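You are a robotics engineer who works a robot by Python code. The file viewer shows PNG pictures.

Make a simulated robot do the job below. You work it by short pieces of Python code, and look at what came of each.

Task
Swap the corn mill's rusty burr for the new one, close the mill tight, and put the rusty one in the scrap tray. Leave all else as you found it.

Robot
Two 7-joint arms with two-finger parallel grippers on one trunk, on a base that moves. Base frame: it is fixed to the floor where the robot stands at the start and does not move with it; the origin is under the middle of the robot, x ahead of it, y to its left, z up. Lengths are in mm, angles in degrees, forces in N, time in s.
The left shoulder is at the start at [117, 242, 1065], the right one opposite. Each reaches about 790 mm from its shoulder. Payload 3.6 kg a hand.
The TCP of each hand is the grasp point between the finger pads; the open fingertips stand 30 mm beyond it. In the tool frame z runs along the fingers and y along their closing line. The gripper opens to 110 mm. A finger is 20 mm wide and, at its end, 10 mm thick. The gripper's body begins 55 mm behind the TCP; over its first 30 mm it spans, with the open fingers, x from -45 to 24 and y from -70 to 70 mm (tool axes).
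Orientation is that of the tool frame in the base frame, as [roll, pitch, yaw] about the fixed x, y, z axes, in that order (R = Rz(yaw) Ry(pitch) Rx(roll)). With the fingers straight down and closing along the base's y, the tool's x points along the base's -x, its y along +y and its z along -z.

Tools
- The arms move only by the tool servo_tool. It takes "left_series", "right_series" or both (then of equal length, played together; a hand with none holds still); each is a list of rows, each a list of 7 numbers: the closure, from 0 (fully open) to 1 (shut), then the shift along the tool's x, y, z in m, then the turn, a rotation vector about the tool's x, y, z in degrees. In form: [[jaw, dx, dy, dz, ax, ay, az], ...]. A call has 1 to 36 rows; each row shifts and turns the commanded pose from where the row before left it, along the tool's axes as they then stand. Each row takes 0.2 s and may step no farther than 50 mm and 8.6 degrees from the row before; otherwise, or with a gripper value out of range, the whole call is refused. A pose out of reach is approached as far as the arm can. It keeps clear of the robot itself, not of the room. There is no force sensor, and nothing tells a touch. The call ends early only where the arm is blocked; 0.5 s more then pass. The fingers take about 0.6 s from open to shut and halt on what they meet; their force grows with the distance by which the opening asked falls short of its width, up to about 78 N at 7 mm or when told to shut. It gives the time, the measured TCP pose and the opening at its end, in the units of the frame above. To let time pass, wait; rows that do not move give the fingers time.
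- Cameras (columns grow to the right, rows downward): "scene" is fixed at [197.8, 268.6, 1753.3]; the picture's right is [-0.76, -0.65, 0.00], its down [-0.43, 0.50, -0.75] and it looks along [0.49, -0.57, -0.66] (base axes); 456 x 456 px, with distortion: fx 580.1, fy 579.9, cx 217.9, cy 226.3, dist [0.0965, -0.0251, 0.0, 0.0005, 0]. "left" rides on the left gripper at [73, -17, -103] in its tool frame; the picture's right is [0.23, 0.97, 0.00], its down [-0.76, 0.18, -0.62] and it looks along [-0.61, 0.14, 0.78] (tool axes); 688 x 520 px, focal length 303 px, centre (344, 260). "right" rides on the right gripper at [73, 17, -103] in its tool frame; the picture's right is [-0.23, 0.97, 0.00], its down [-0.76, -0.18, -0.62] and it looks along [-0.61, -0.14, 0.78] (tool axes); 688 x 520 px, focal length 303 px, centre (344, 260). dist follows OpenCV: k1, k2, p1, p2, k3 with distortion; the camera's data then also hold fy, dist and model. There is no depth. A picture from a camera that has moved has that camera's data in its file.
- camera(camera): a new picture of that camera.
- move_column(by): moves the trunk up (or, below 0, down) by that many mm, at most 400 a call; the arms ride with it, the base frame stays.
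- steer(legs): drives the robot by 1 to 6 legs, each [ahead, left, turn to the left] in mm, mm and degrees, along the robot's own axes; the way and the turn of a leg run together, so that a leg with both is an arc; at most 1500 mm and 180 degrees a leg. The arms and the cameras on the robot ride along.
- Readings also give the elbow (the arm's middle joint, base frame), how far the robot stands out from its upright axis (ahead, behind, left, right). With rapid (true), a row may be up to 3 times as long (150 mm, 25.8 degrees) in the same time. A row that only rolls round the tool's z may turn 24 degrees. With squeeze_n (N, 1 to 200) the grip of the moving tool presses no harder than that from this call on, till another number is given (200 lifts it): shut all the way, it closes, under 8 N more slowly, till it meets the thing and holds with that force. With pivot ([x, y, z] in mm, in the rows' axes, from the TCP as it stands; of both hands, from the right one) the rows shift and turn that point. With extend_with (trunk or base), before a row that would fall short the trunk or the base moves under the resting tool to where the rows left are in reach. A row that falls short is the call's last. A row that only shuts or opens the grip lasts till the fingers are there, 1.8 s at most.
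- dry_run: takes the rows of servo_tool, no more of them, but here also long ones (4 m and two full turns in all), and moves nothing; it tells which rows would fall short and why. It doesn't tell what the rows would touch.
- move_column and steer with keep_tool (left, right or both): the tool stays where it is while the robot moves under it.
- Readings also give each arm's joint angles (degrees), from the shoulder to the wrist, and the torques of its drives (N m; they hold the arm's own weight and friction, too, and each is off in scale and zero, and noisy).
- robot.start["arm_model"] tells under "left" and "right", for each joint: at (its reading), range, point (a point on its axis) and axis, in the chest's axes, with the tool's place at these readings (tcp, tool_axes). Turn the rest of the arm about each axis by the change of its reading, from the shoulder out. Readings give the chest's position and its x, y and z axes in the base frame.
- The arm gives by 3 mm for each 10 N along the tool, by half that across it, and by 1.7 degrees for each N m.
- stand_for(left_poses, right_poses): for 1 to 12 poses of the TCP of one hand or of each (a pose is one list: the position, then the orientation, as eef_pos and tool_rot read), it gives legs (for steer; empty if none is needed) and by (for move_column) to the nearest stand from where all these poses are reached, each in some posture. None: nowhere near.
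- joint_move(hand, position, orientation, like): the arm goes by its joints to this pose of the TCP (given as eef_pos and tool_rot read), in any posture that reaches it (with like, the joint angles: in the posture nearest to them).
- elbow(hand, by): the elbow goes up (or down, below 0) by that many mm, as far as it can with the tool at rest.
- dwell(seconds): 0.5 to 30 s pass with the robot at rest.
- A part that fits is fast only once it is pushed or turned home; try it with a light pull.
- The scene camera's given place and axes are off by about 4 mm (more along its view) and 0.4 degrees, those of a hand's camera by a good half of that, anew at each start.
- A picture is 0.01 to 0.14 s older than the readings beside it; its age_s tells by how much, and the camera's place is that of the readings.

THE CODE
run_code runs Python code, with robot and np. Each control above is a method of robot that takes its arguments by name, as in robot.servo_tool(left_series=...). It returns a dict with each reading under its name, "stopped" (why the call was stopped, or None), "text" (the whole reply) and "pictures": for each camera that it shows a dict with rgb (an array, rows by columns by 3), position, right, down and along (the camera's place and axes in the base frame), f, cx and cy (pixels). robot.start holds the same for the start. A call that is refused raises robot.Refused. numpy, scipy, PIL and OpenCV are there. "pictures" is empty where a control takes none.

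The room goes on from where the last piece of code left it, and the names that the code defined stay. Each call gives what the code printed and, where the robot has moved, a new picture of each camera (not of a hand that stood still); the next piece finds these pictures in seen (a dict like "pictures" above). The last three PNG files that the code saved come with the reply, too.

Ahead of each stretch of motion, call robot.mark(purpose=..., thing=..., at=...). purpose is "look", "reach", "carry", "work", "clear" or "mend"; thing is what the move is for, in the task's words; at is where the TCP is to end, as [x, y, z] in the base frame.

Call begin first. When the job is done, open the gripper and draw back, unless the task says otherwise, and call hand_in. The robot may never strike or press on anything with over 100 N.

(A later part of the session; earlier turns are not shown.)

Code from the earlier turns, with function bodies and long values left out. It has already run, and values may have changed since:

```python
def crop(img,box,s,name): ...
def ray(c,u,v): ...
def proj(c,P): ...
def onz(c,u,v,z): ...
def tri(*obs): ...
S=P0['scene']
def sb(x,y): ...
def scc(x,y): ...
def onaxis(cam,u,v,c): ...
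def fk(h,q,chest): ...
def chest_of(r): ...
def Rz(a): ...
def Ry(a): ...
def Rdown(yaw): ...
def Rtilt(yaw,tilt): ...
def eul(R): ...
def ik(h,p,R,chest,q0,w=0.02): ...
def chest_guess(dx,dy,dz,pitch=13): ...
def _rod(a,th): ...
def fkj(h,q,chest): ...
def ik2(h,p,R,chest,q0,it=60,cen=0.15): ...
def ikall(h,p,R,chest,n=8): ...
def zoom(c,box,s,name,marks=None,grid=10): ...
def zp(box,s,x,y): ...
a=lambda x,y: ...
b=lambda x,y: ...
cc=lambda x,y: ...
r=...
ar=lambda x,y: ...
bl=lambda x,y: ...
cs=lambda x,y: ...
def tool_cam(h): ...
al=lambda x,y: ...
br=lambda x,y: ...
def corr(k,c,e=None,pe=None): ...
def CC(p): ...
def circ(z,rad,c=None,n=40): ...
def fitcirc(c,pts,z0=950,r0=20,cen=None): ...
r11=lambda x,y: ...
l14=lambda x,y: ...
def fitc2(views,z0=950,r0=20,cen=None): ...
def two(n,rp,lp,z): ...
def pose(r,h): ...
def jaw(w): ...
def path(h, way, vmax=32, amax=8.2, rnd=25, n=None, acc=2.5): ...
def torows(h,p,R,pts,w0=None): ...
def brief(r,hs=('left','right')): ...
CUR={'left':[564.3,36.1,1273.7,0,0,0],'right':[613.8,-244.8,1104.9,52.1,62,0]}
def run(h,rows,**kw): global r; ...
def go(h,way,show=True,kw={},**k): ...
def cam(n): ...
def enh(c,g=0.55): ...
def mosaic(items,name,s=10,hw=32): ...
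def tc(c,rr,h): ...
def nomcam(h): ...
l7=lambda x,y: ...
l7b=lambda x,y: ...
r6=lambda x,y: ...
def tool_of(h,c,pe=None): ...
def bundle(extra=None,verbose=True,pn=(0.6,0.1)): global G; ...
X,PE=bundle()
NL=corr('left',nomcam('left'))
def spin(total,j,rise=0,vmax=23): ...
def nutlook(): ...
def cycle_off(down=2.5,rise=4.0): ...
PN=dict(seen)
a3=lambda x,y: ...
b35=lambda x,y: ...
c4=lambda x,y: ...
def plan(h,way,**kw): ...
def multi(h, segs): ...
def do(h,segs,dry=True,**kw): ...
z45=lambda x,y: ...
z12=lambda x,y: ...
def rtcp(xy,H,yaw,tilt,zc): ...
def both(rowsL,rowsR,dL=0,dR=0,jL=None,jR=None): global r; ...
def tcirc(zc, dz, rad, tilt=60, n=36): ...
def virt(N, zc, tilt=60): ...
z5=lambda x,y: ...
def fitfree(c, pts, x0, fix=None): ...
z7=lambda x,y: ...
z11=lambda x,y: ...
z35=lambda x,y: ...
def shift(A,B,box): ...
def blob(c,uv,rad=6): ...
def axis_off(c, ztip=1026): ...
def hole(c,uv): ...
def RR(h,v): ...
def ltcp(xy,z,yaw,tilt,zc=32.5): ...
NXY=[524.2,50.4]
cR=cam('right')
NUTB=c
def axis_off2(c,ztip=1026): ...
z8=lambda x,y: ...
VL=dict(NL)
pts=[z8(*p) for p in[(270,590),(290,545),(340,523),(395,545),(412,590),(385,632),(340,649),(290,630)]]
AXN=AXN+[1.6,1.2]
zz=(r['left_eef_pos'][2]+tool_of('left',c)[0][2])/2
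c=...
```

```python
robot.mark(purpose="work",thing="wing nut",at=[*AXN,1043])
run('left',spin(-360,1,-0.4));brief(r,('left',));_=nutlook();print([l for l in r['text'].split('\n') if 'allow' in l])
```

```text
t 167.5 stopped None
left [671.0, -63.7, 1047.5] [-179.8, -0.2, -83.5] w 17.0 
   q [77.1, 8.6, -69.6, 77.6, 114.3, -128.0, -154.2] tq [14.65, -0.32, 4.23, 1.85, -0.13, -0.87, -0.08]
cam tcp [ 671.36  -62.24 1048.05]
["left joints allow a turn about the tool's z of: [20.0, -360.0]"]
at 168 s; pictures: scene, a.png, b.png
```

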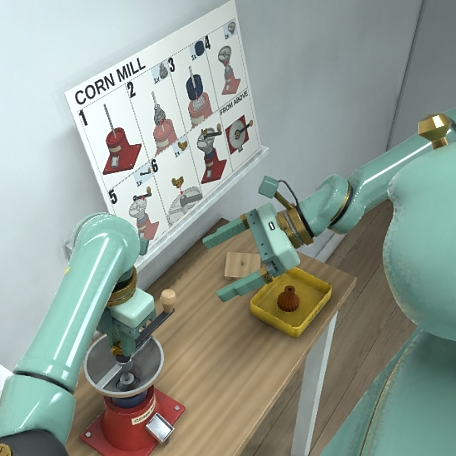

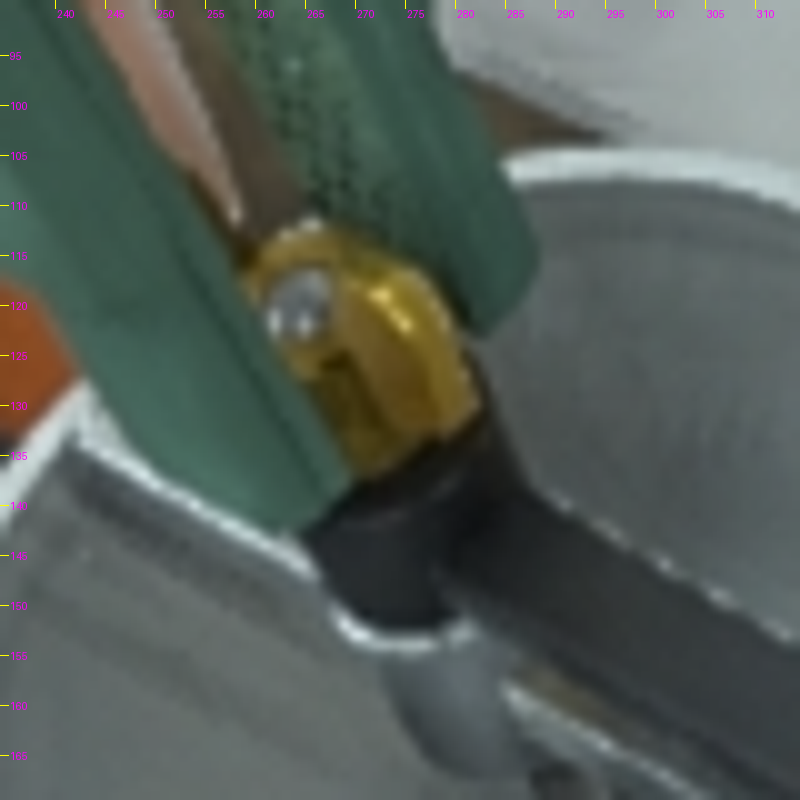

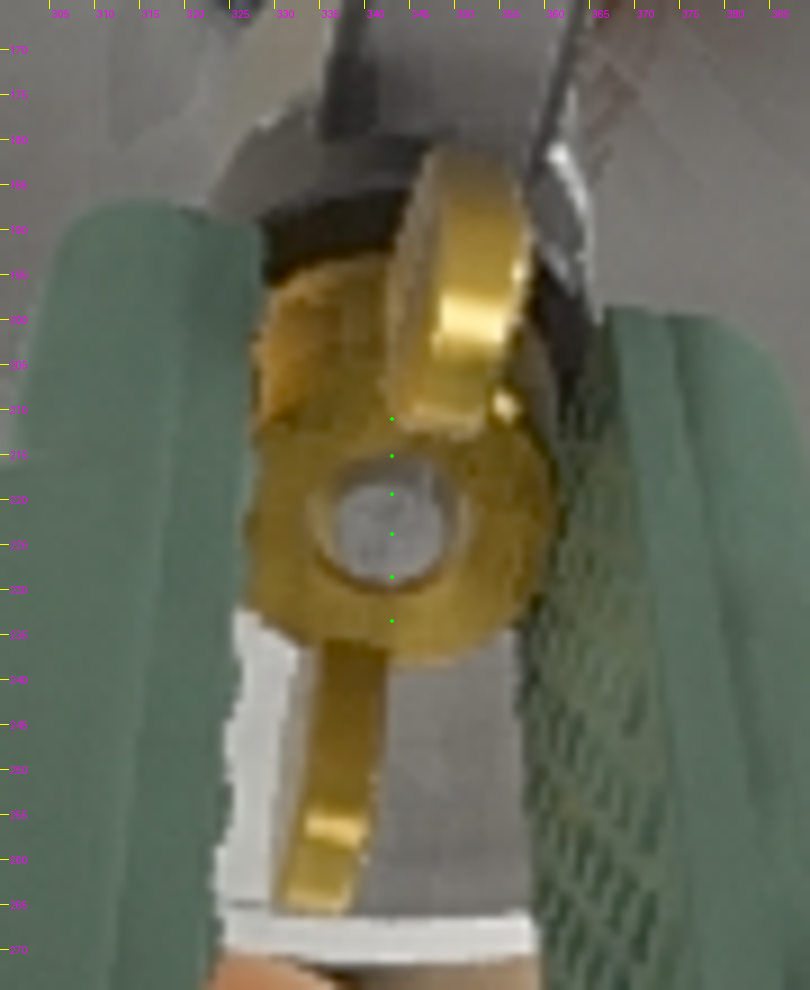

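```python
def regrip(up):
    rows=[[jaw(60),0,0,-up/1000,0,0,0]]+spin(360,jaw(60));rows[-1][0]=jaw(40)
    run('left',rows);c=cam('left');print('open',r['left_eef_pos'],tool_of('left',c)[0],r['left_joint torques']);return c
c=regrip(2.2)
zoom(enh(c,.7),(300,165,390,275),9,'c.png',marks=proj(NL,[[0,0,z] for z in(10,14,18,22,26,30)]),grid=5)
run('left',[[1,0,0,0,0,0,0]]+spin(-360,1,-1.6));brief(r,('left',));_=nutlook()
```

```text
open [671.8, -61.6, 1048.3] [ 671.2   -60.12 1049.09] [15.95, 1.67, 4.61, -3.05, -0.16, -0.08, -0.07]
t 176.0 stopped None
left [671.2, -60.4, 1047.0] [180.0, 0.0, -84.0] w 16.7 
   q [76.4, 8.3, -68.7, 77.3, 114.3, -129.4, -154.2] tq [15.54, -1.07, 5.8, 1.2, -0.61, -0.39, -0.09]
cam tcp [ 671.42  -60.62 1046.71]
at 176 s; pictures: scene, c.png, a.png, b.png
```

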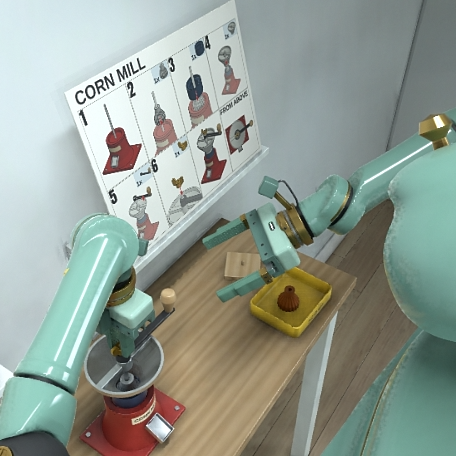

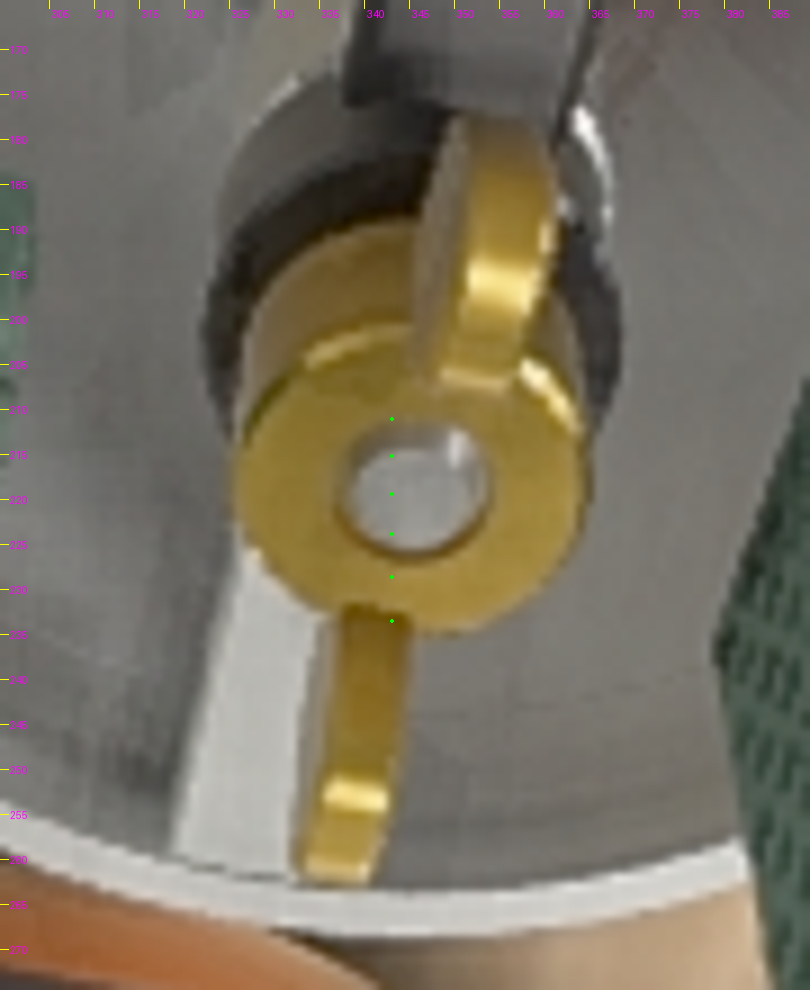

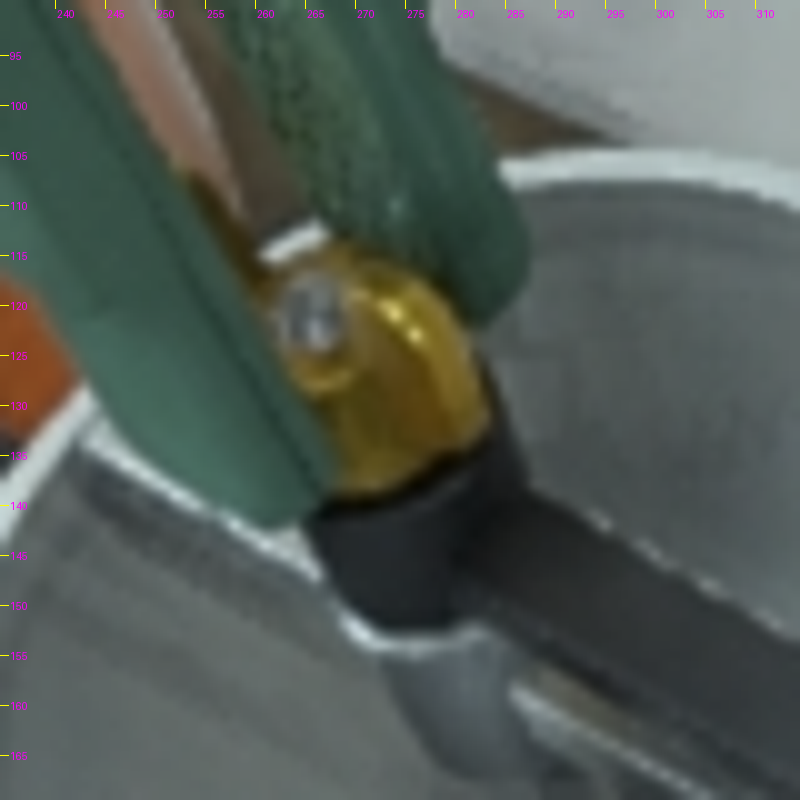

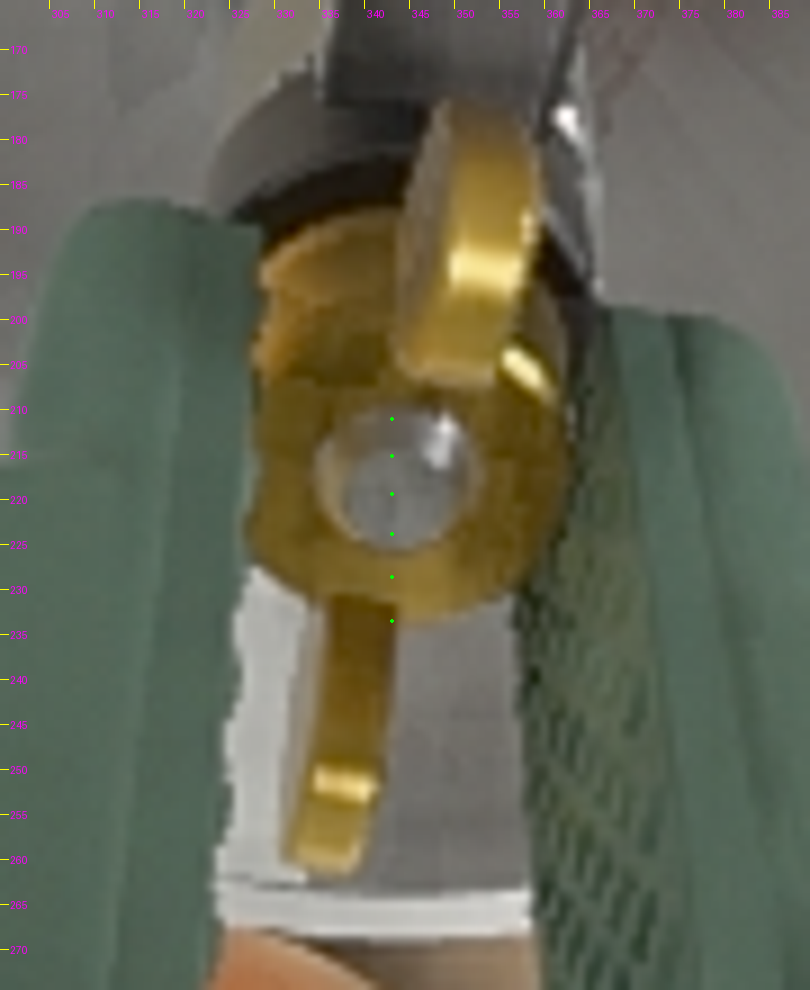

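```python
rows=[[jaw(60),.0007,.0009,.0015,0,0,0]]+spin(360,jaw(60));rows[-1][0]=jaw(40)
run('left',rows+[[1,0,0,0,0,0,0]]);G3=cam('left');print(r['left_eef_pos'],tool_of('left',G3)[0],r['left_gripper_width'],r['left_joint torques'])
zoom(enh(G3,.7),(300,165,390,275),9,'c.png',marks=proj(NL,[[0,0,z] for z in(10,14,18,22,26,30)]),grid=5)
TURN=0
def tighten(a_,dz=None):
    global TURN
    run('left',spin(-a_,1,-a_/360*1.3 if dz is None else dz));TURN+=a_
    c=cam('left');print(TURN,r['stopped'],'yaw',r['left_tool_rot'][2],'w',r['left_gripper_width'],'z',r['left_eef_pos'][2],'tq',r['left_joint torques']);return c
for a_ in(270,30,30,30):
    c=tighten(a_)
    if abs(r['left_joint torques'][6])>.3 or r['stopped']: break
_=nutlook()
```

```text
[671.5, -61.8, 1045.5] [ 670.74  -62.32 1045.32] 16.7 [16.02, 0.23, 4.9, -2.84, 0.14, 0.05, -0.09]
270 None yaw 6.1 w 16.7 z 1044.1 tq [15.84, -2.67, 6.18, 2.02, 0.05, 0.24, -0.09]
300 None yaw -23.8 w 16.7 z 1044.0 tq [15.79, -2.28, 6.36, 2.47, 0.16, 0.37, -0.14]
330 None yaw -53.5 w 16.7 z 1043.9 tq [14.67, -2.42, 5.5, 1.92, 0.41, -0.03, -0.11]
360 None yaw -83.4 w 16.7 z 1043.4 tq [14.9, -3.26, 5.48, 2.57, 0.38, 0.04, -0.27]
cam tcp [ 669.53  -62.12 1044.92]
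at 186 s; pictures: scene, left, c.png, a.png, b.png
```

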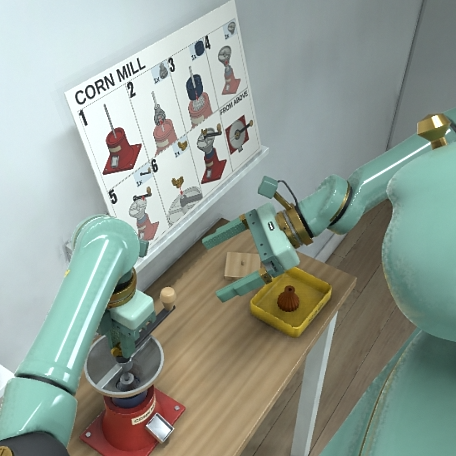

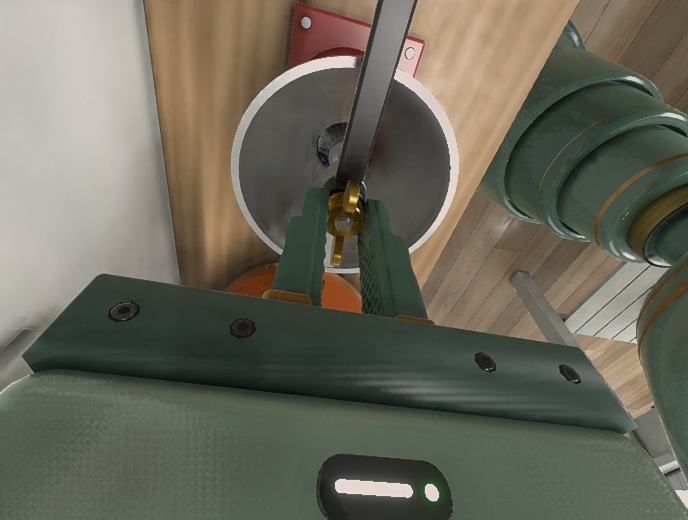

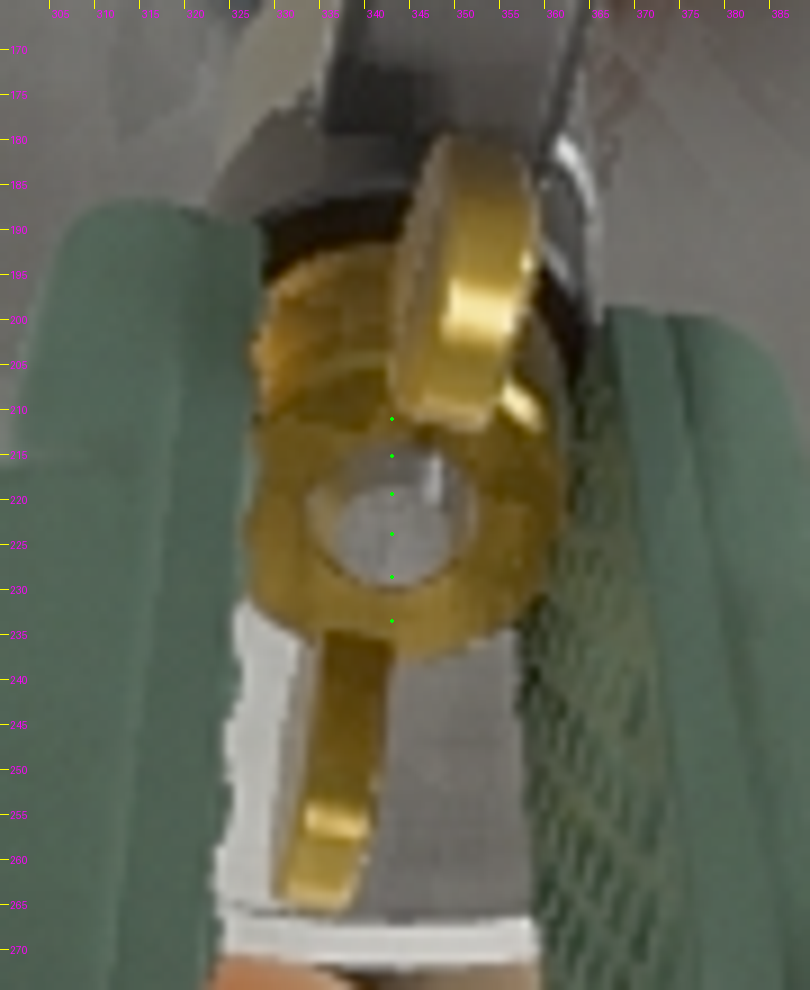

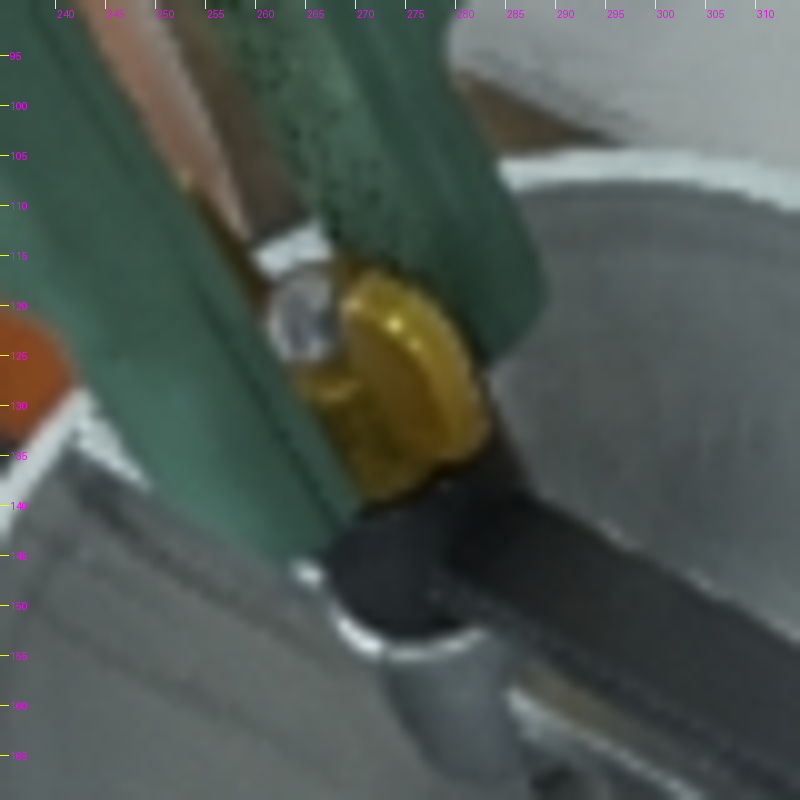

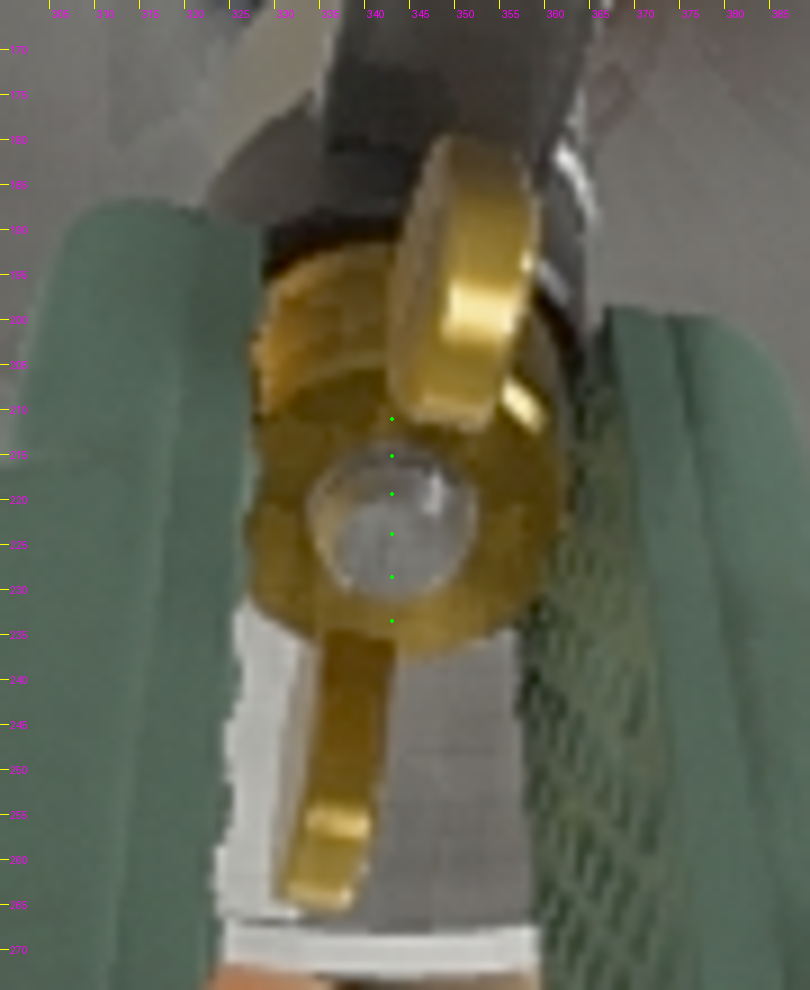

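```python
print([l for l in r['text'].split('\n') if 'allow' in l]);c0=_[0]
c=tighten(15);print([l for l in r['text'].split('\n') if 'allow' in l]);_=nutlook()
print('near wing',shift(c0,c,(343,179,362,212)),'far wing',shift(c0,c,(329,238,344,266)))
```

```text
["left joints allow a turn about the tool's z of: [20.0, -360.0]"]
375 None yaw -97.8 w 16.7 z 1043.4 tq [15.36, -3.89, 5.43, 2.74, 0.26, 0.13, -0.38]
["left joints allow a turn about the tool's z of: [10.0, -360.0]"]
cam tcp [ 670.78  -62.8  1043.98]
near wing (array([-0.31, -0.24]), np.float32(0.9041147)) far wing (array([-2.28, -6.23]), np.float32(0.6403926))
at 187 s; pictures: scene, left, a.png, b.png
```

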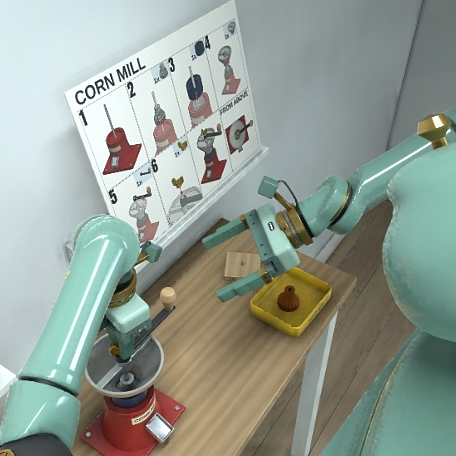

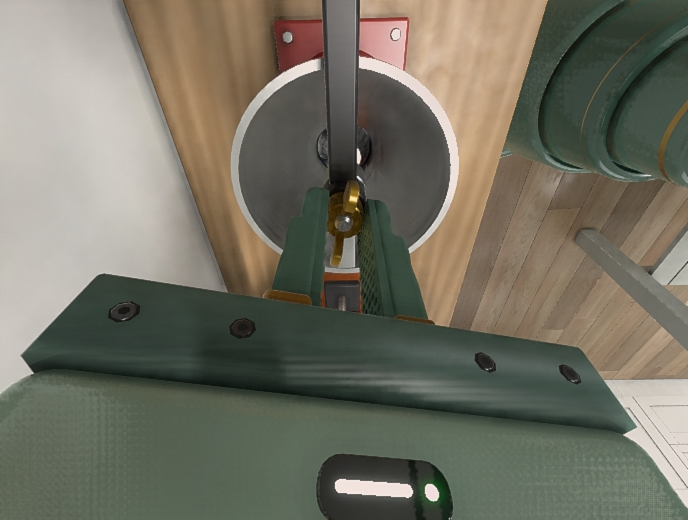

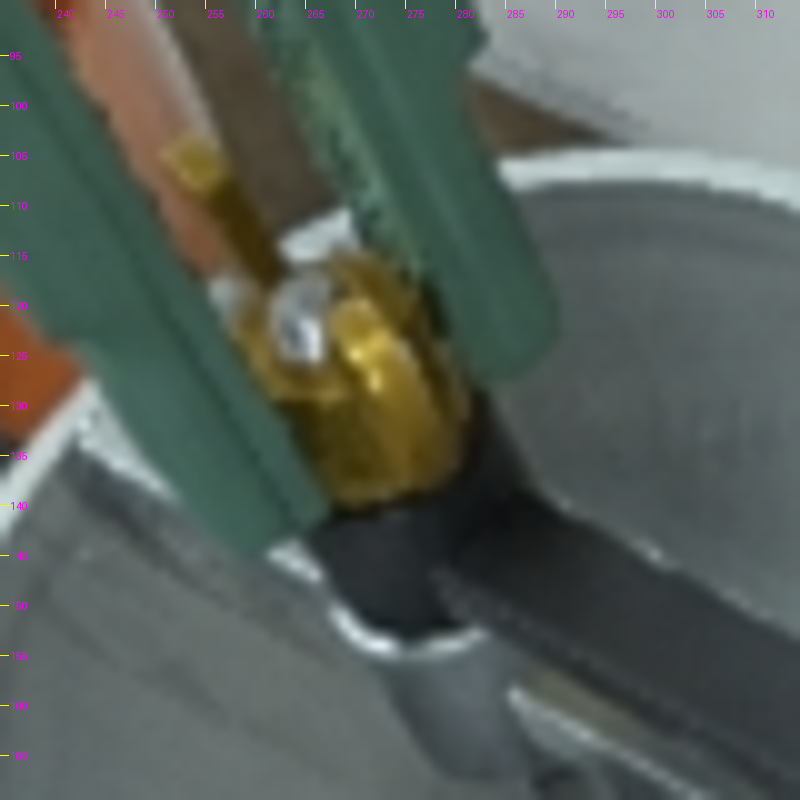

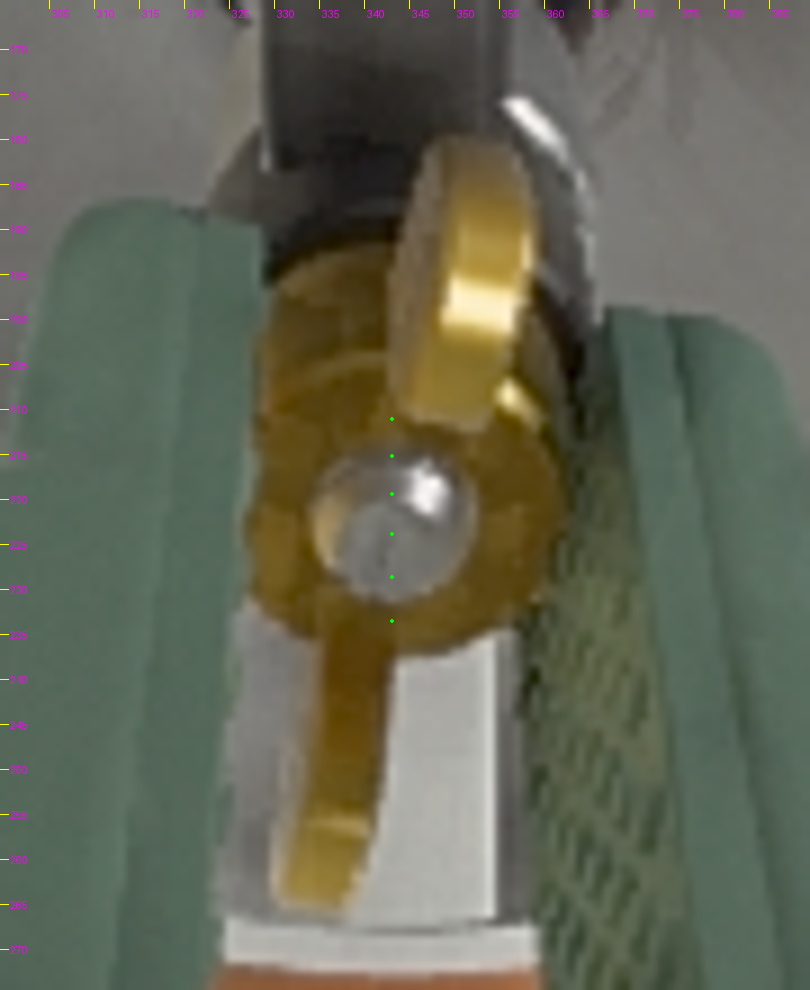

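```python
rows=[[jaw(60),0,0,-.0008,0,0,0]]+spin(180,jaw(60));rows[-1][0]=jaw(40)
run('left',rows+[[1,0,0,0,0,0,0]]);G4=cam('left');print(r['left_eef_pos'],tool_of('left',G4)[0],r['left_gripper_width'],r['left_joint torques'])
zoom(enh(G4,.7),(300,165,390,275),9,'c.png',marks=proj(NL,[[0,0,z] for z in(10,14,18,22,26,30)]),grid=5)
for a_ in(15,12,12):
    c=tighten(a_)
    if abs(r['left_joint torques'][6])>.65 or r['stopped']: break
_=nutlook()
```

```text
[671.6, -63.3, 1043.1] [ 670.61  -63.13 1043.35] 16.7 [16.67, -0.68, 6.3, 0.48, -0.09, 0.05, 0.05]
390 None yaw 67.3 w 16.8 z 1043.1 tq [15.56, -0.06, 5.8, 1.15, -0.29, -0.58, -0.69]
cam tcp [ 669.57  -62.61 1044.21]
at 191 s; pictures: scene, left, c.png, a.png, b.png
```

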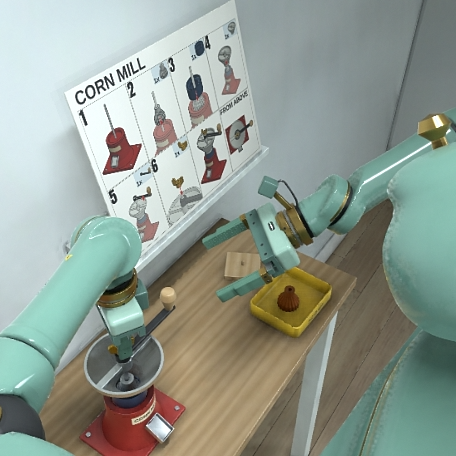

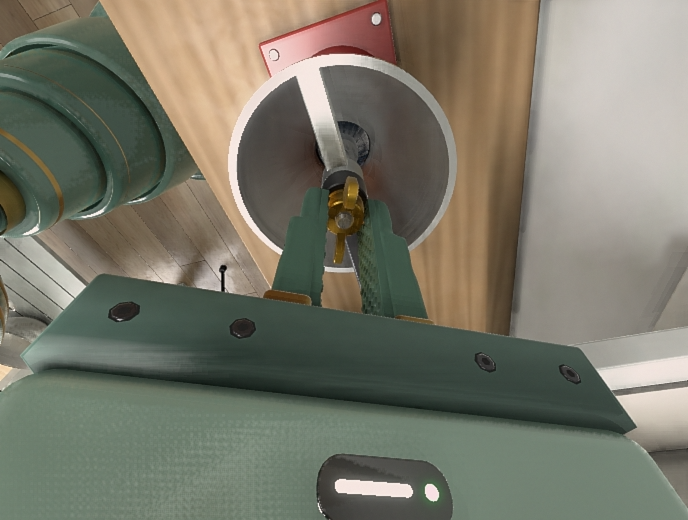

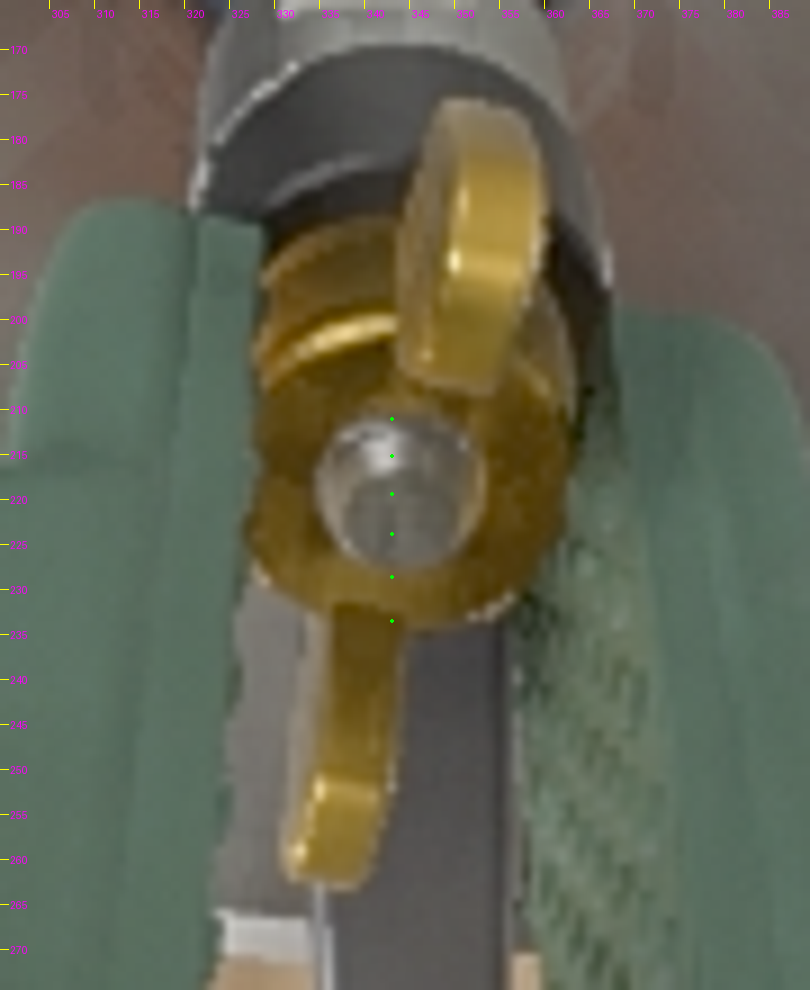

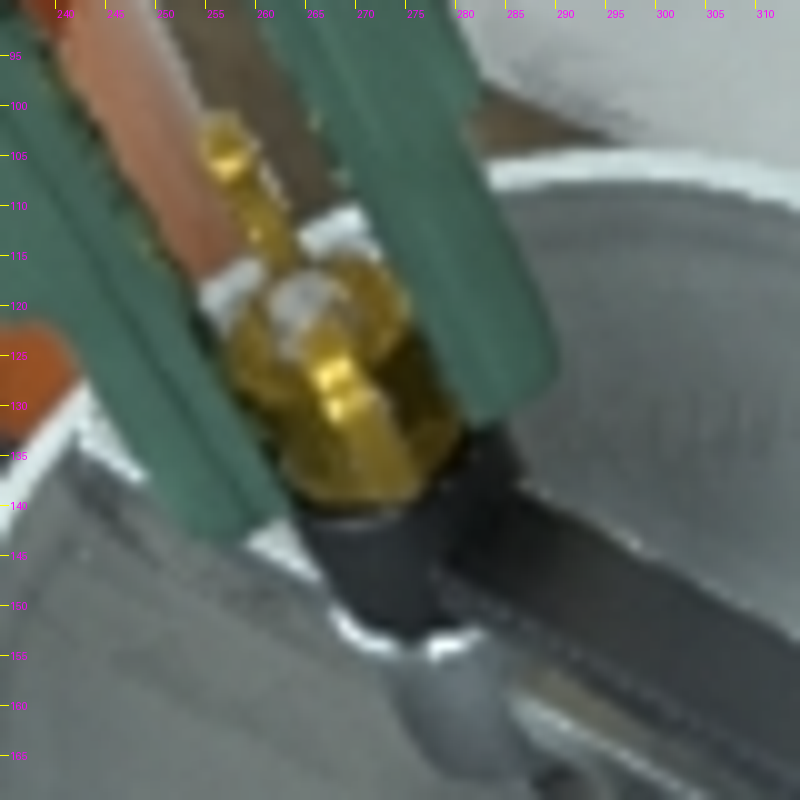

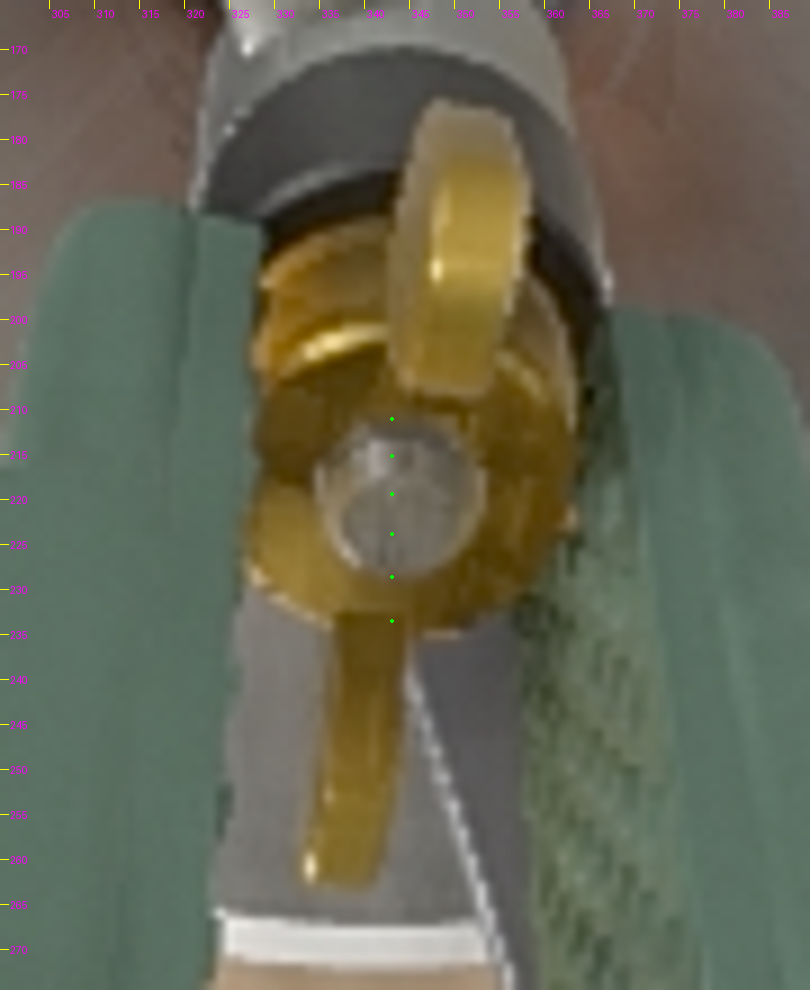

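```python
cb,rb=_
c=tighten(8,0);_=nutlook()
def wingang(c,pn,pf):
    cc_=corr('left',c);o,R=tool_of('left',c);a_=onz(cc_,*pn,1032);b_=onz(cc_,*pf,1032);d=a_-b_;return np.degrees(np.arctan2(d[1],d[0]))
z9=lambda x,y:zp((300,165),9,x,y)
print(wingang(G4,z9(490,103),z9(325,887)),wingang(cb,z9(470,103),z9(340,887)))
```

```text
398 None yaw 59.4 w 16.8 z 1042.7 tq [17.51, -1.42, 7.57, 0.66, -0.43, -0.45, -0.72]
cam tcp [ 670.31  -61.43 1044.36]
84.57269902717172 72.54956105703204
at 192 s; pictures: scene, left, a.png, b.png
```

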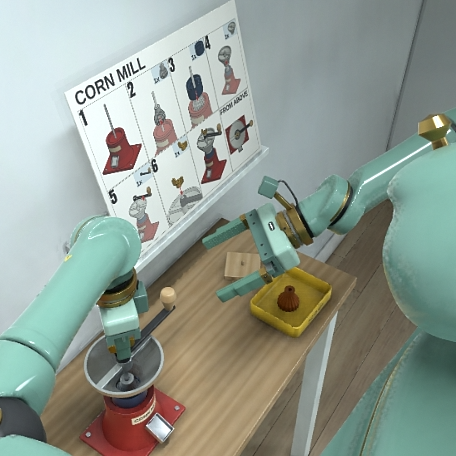

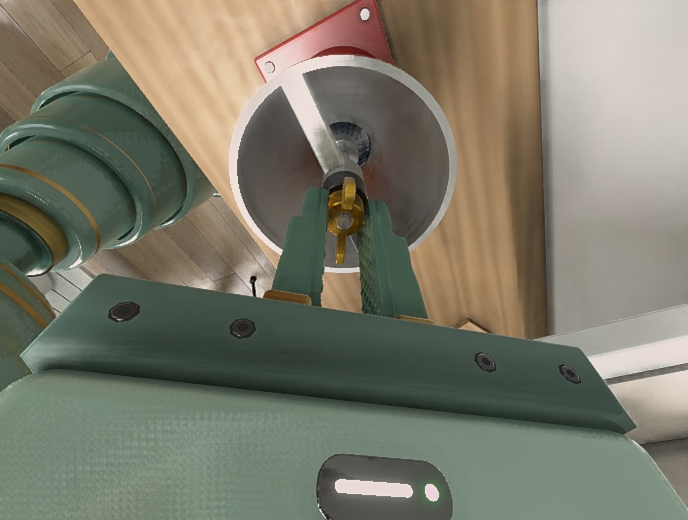

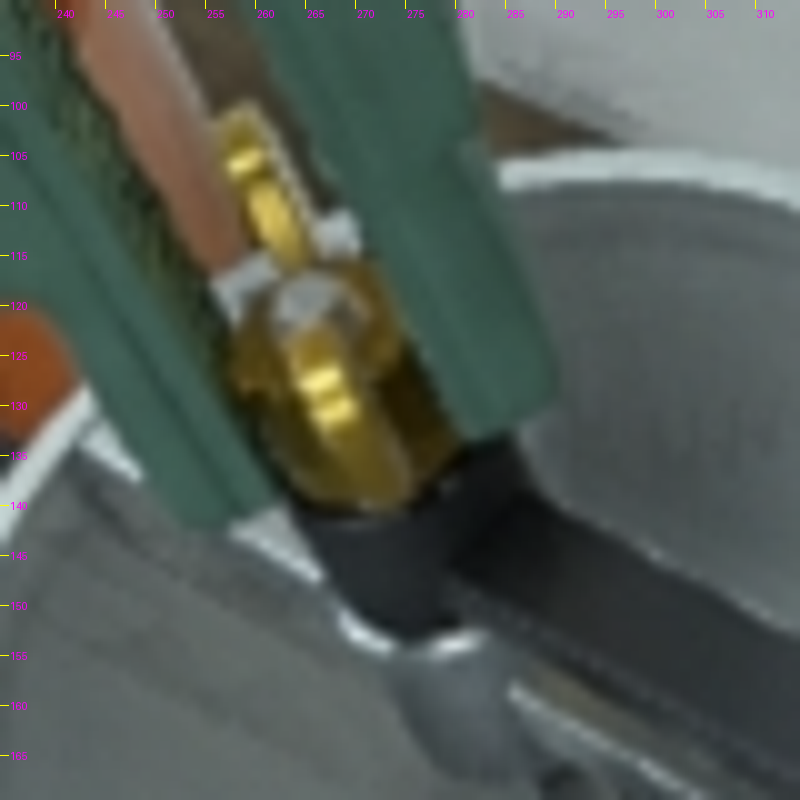

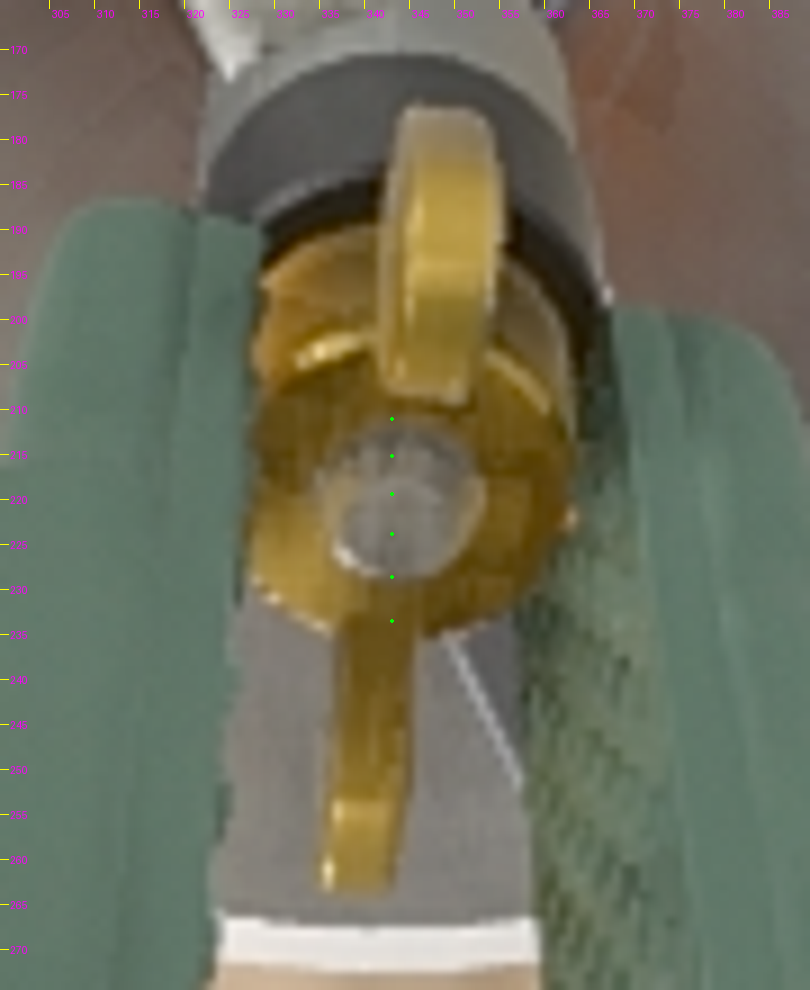

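```python
robot.mark(purpose="clear",thing="wing nut",at=[560,40,1180])
run('left',[[jaw(64),0,0,0,0,0,0],[jaw(64),0,0,0,0,0,0]])
p,R=pose(r,'left');yw=r['left_tool_rot'][2]-180;print(p,yw)
CUR['left']=[*p,yw,0,jaw(64)]
rowsL,endL=multi('left',[([[p[0],p[1],1115,yw,0,jaw(80)],[560,40,1180,yw+40,0,0]],dict(vmax=26,acc=2.5,rnd=22))])
rowsR,endR=multi('right',[([[588,-315,1125,48,60,0]],dict(vmax=14,acc=2.5))])
print(robot.dry_run(left_series=rowsL)['text'],robot.dry_run(right_series=rowsR)['text'])
both(rowsL,rowsR,dR=2,jR=0);CUR['left']=endL;CUR['right']=endR
cR=cam('right');cS=cam('scene')
zoom(cR,(150,50,400,280),4,'a.png',grid=0)
W=np.concatenate([S['rgb'][200:456,50:360],cS['rgb'][200:456,50:360]],1);zoom(W,(0,0,620,256),2.5,'b.png',grid=0)
```

```text
[ 671.1  -62.5 1043.5] -121.9
every row is in reach every row is in reach
t 196.2 stopped None
left [557.7, 40.4, 1178.6] [179.9, 0.0, 98.1] w 109.7 
   q [117.7, 34.9, -98.0, 114.6, 142.6, -105.6, 29.5] tq [13.01, -1.61, 6.15, -1.92, -0.03, 0.01, -0.05]
right [586.6, -314.8, 1126.2] [-179.4, -60.0, 47.7] w 108.8 
   q [139.0, 83.3, -147.8, 134.0, 86.9, -19.7, -172.7] tq [7.21, -7.09, 6.59, 0.23, -0.02, 0.77, -0.07]
at 196 s; pictures: scene, right, left, a.png, b.png
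```

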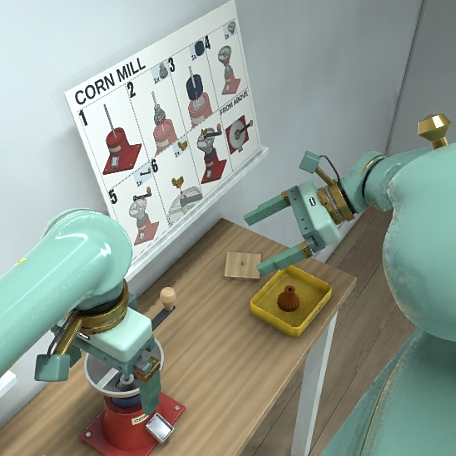

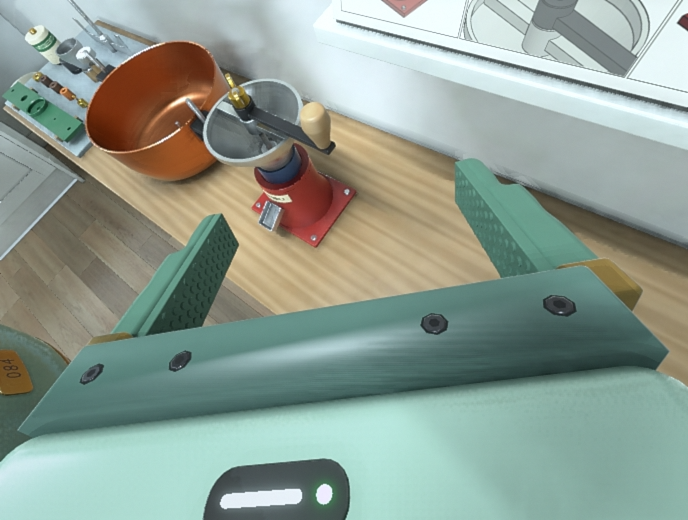

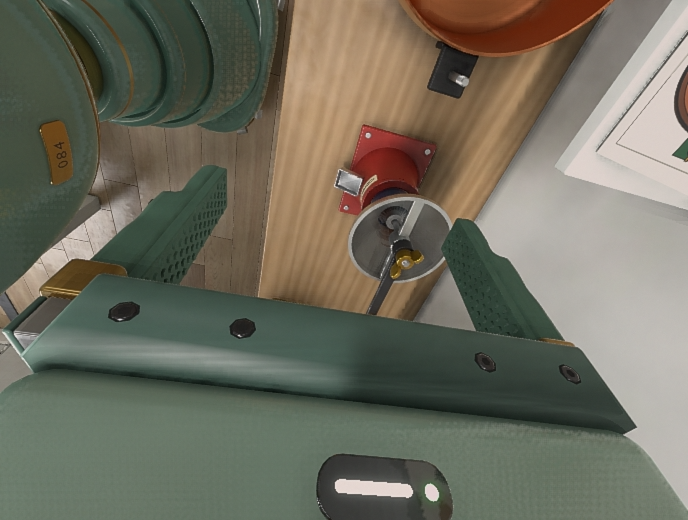

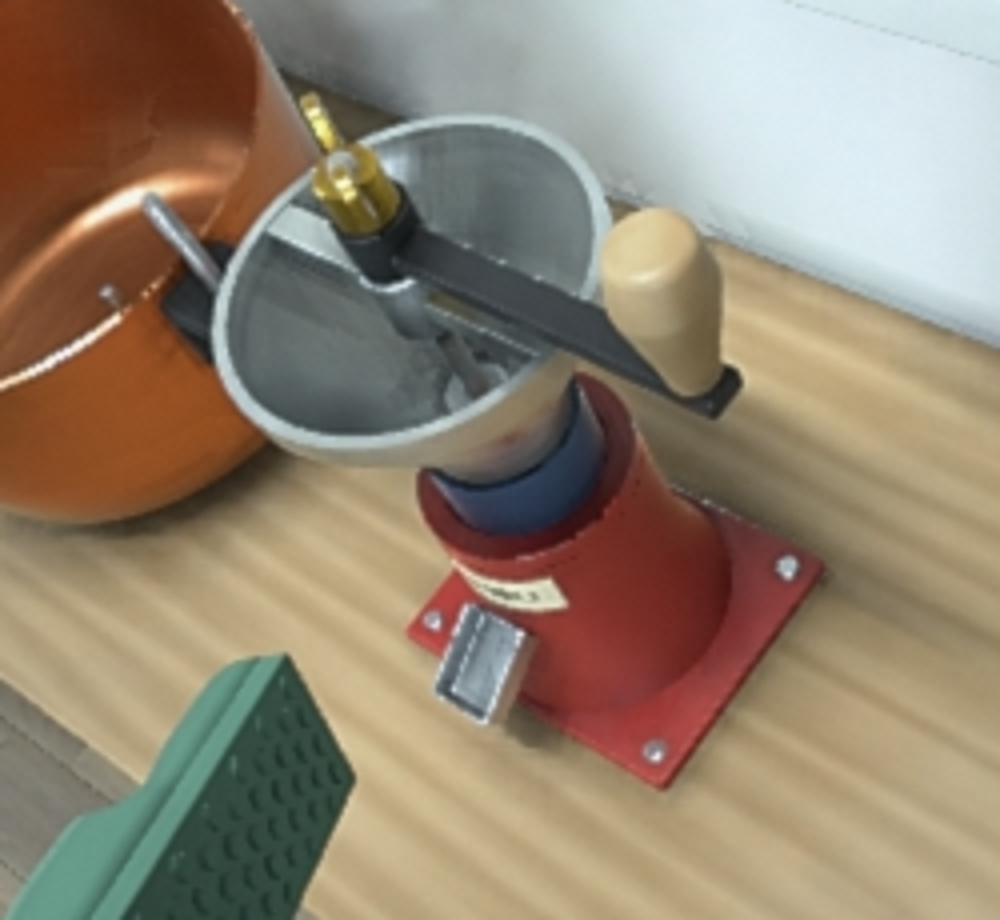

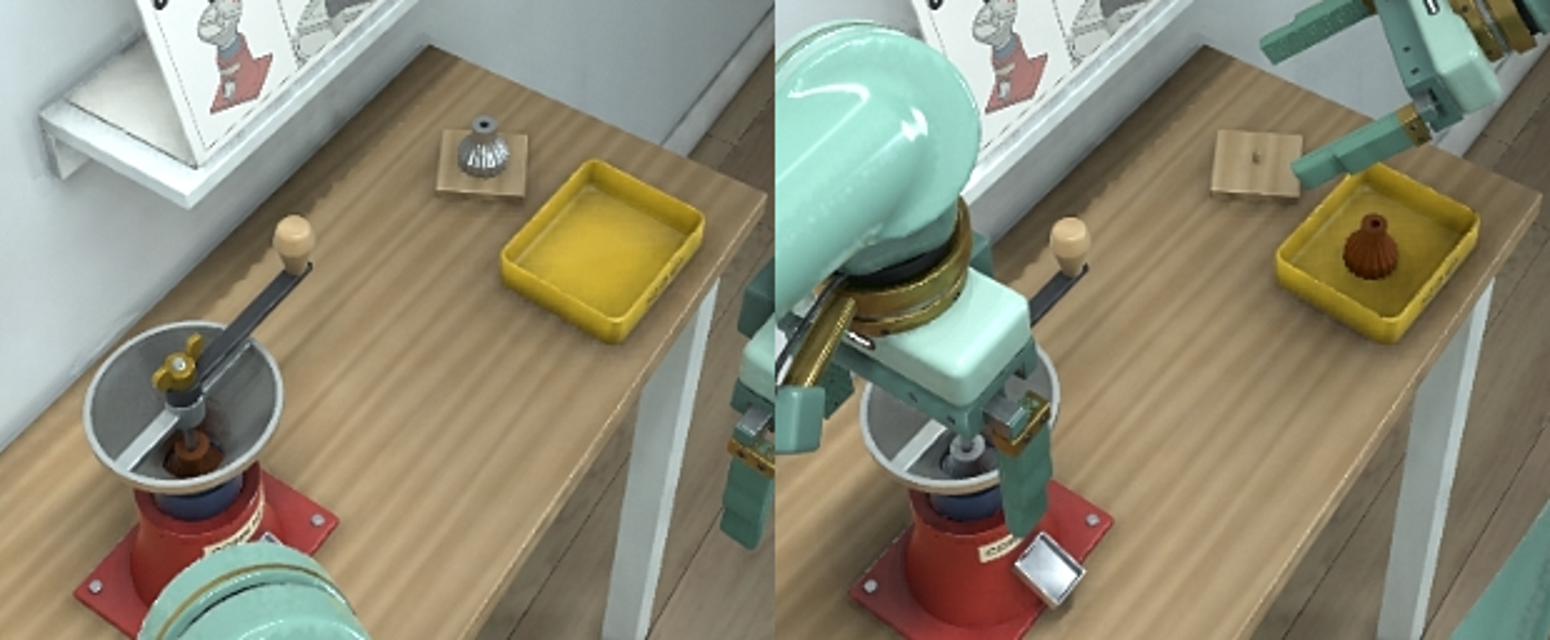

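Request:
hand_in()

```text
Handed in.
```

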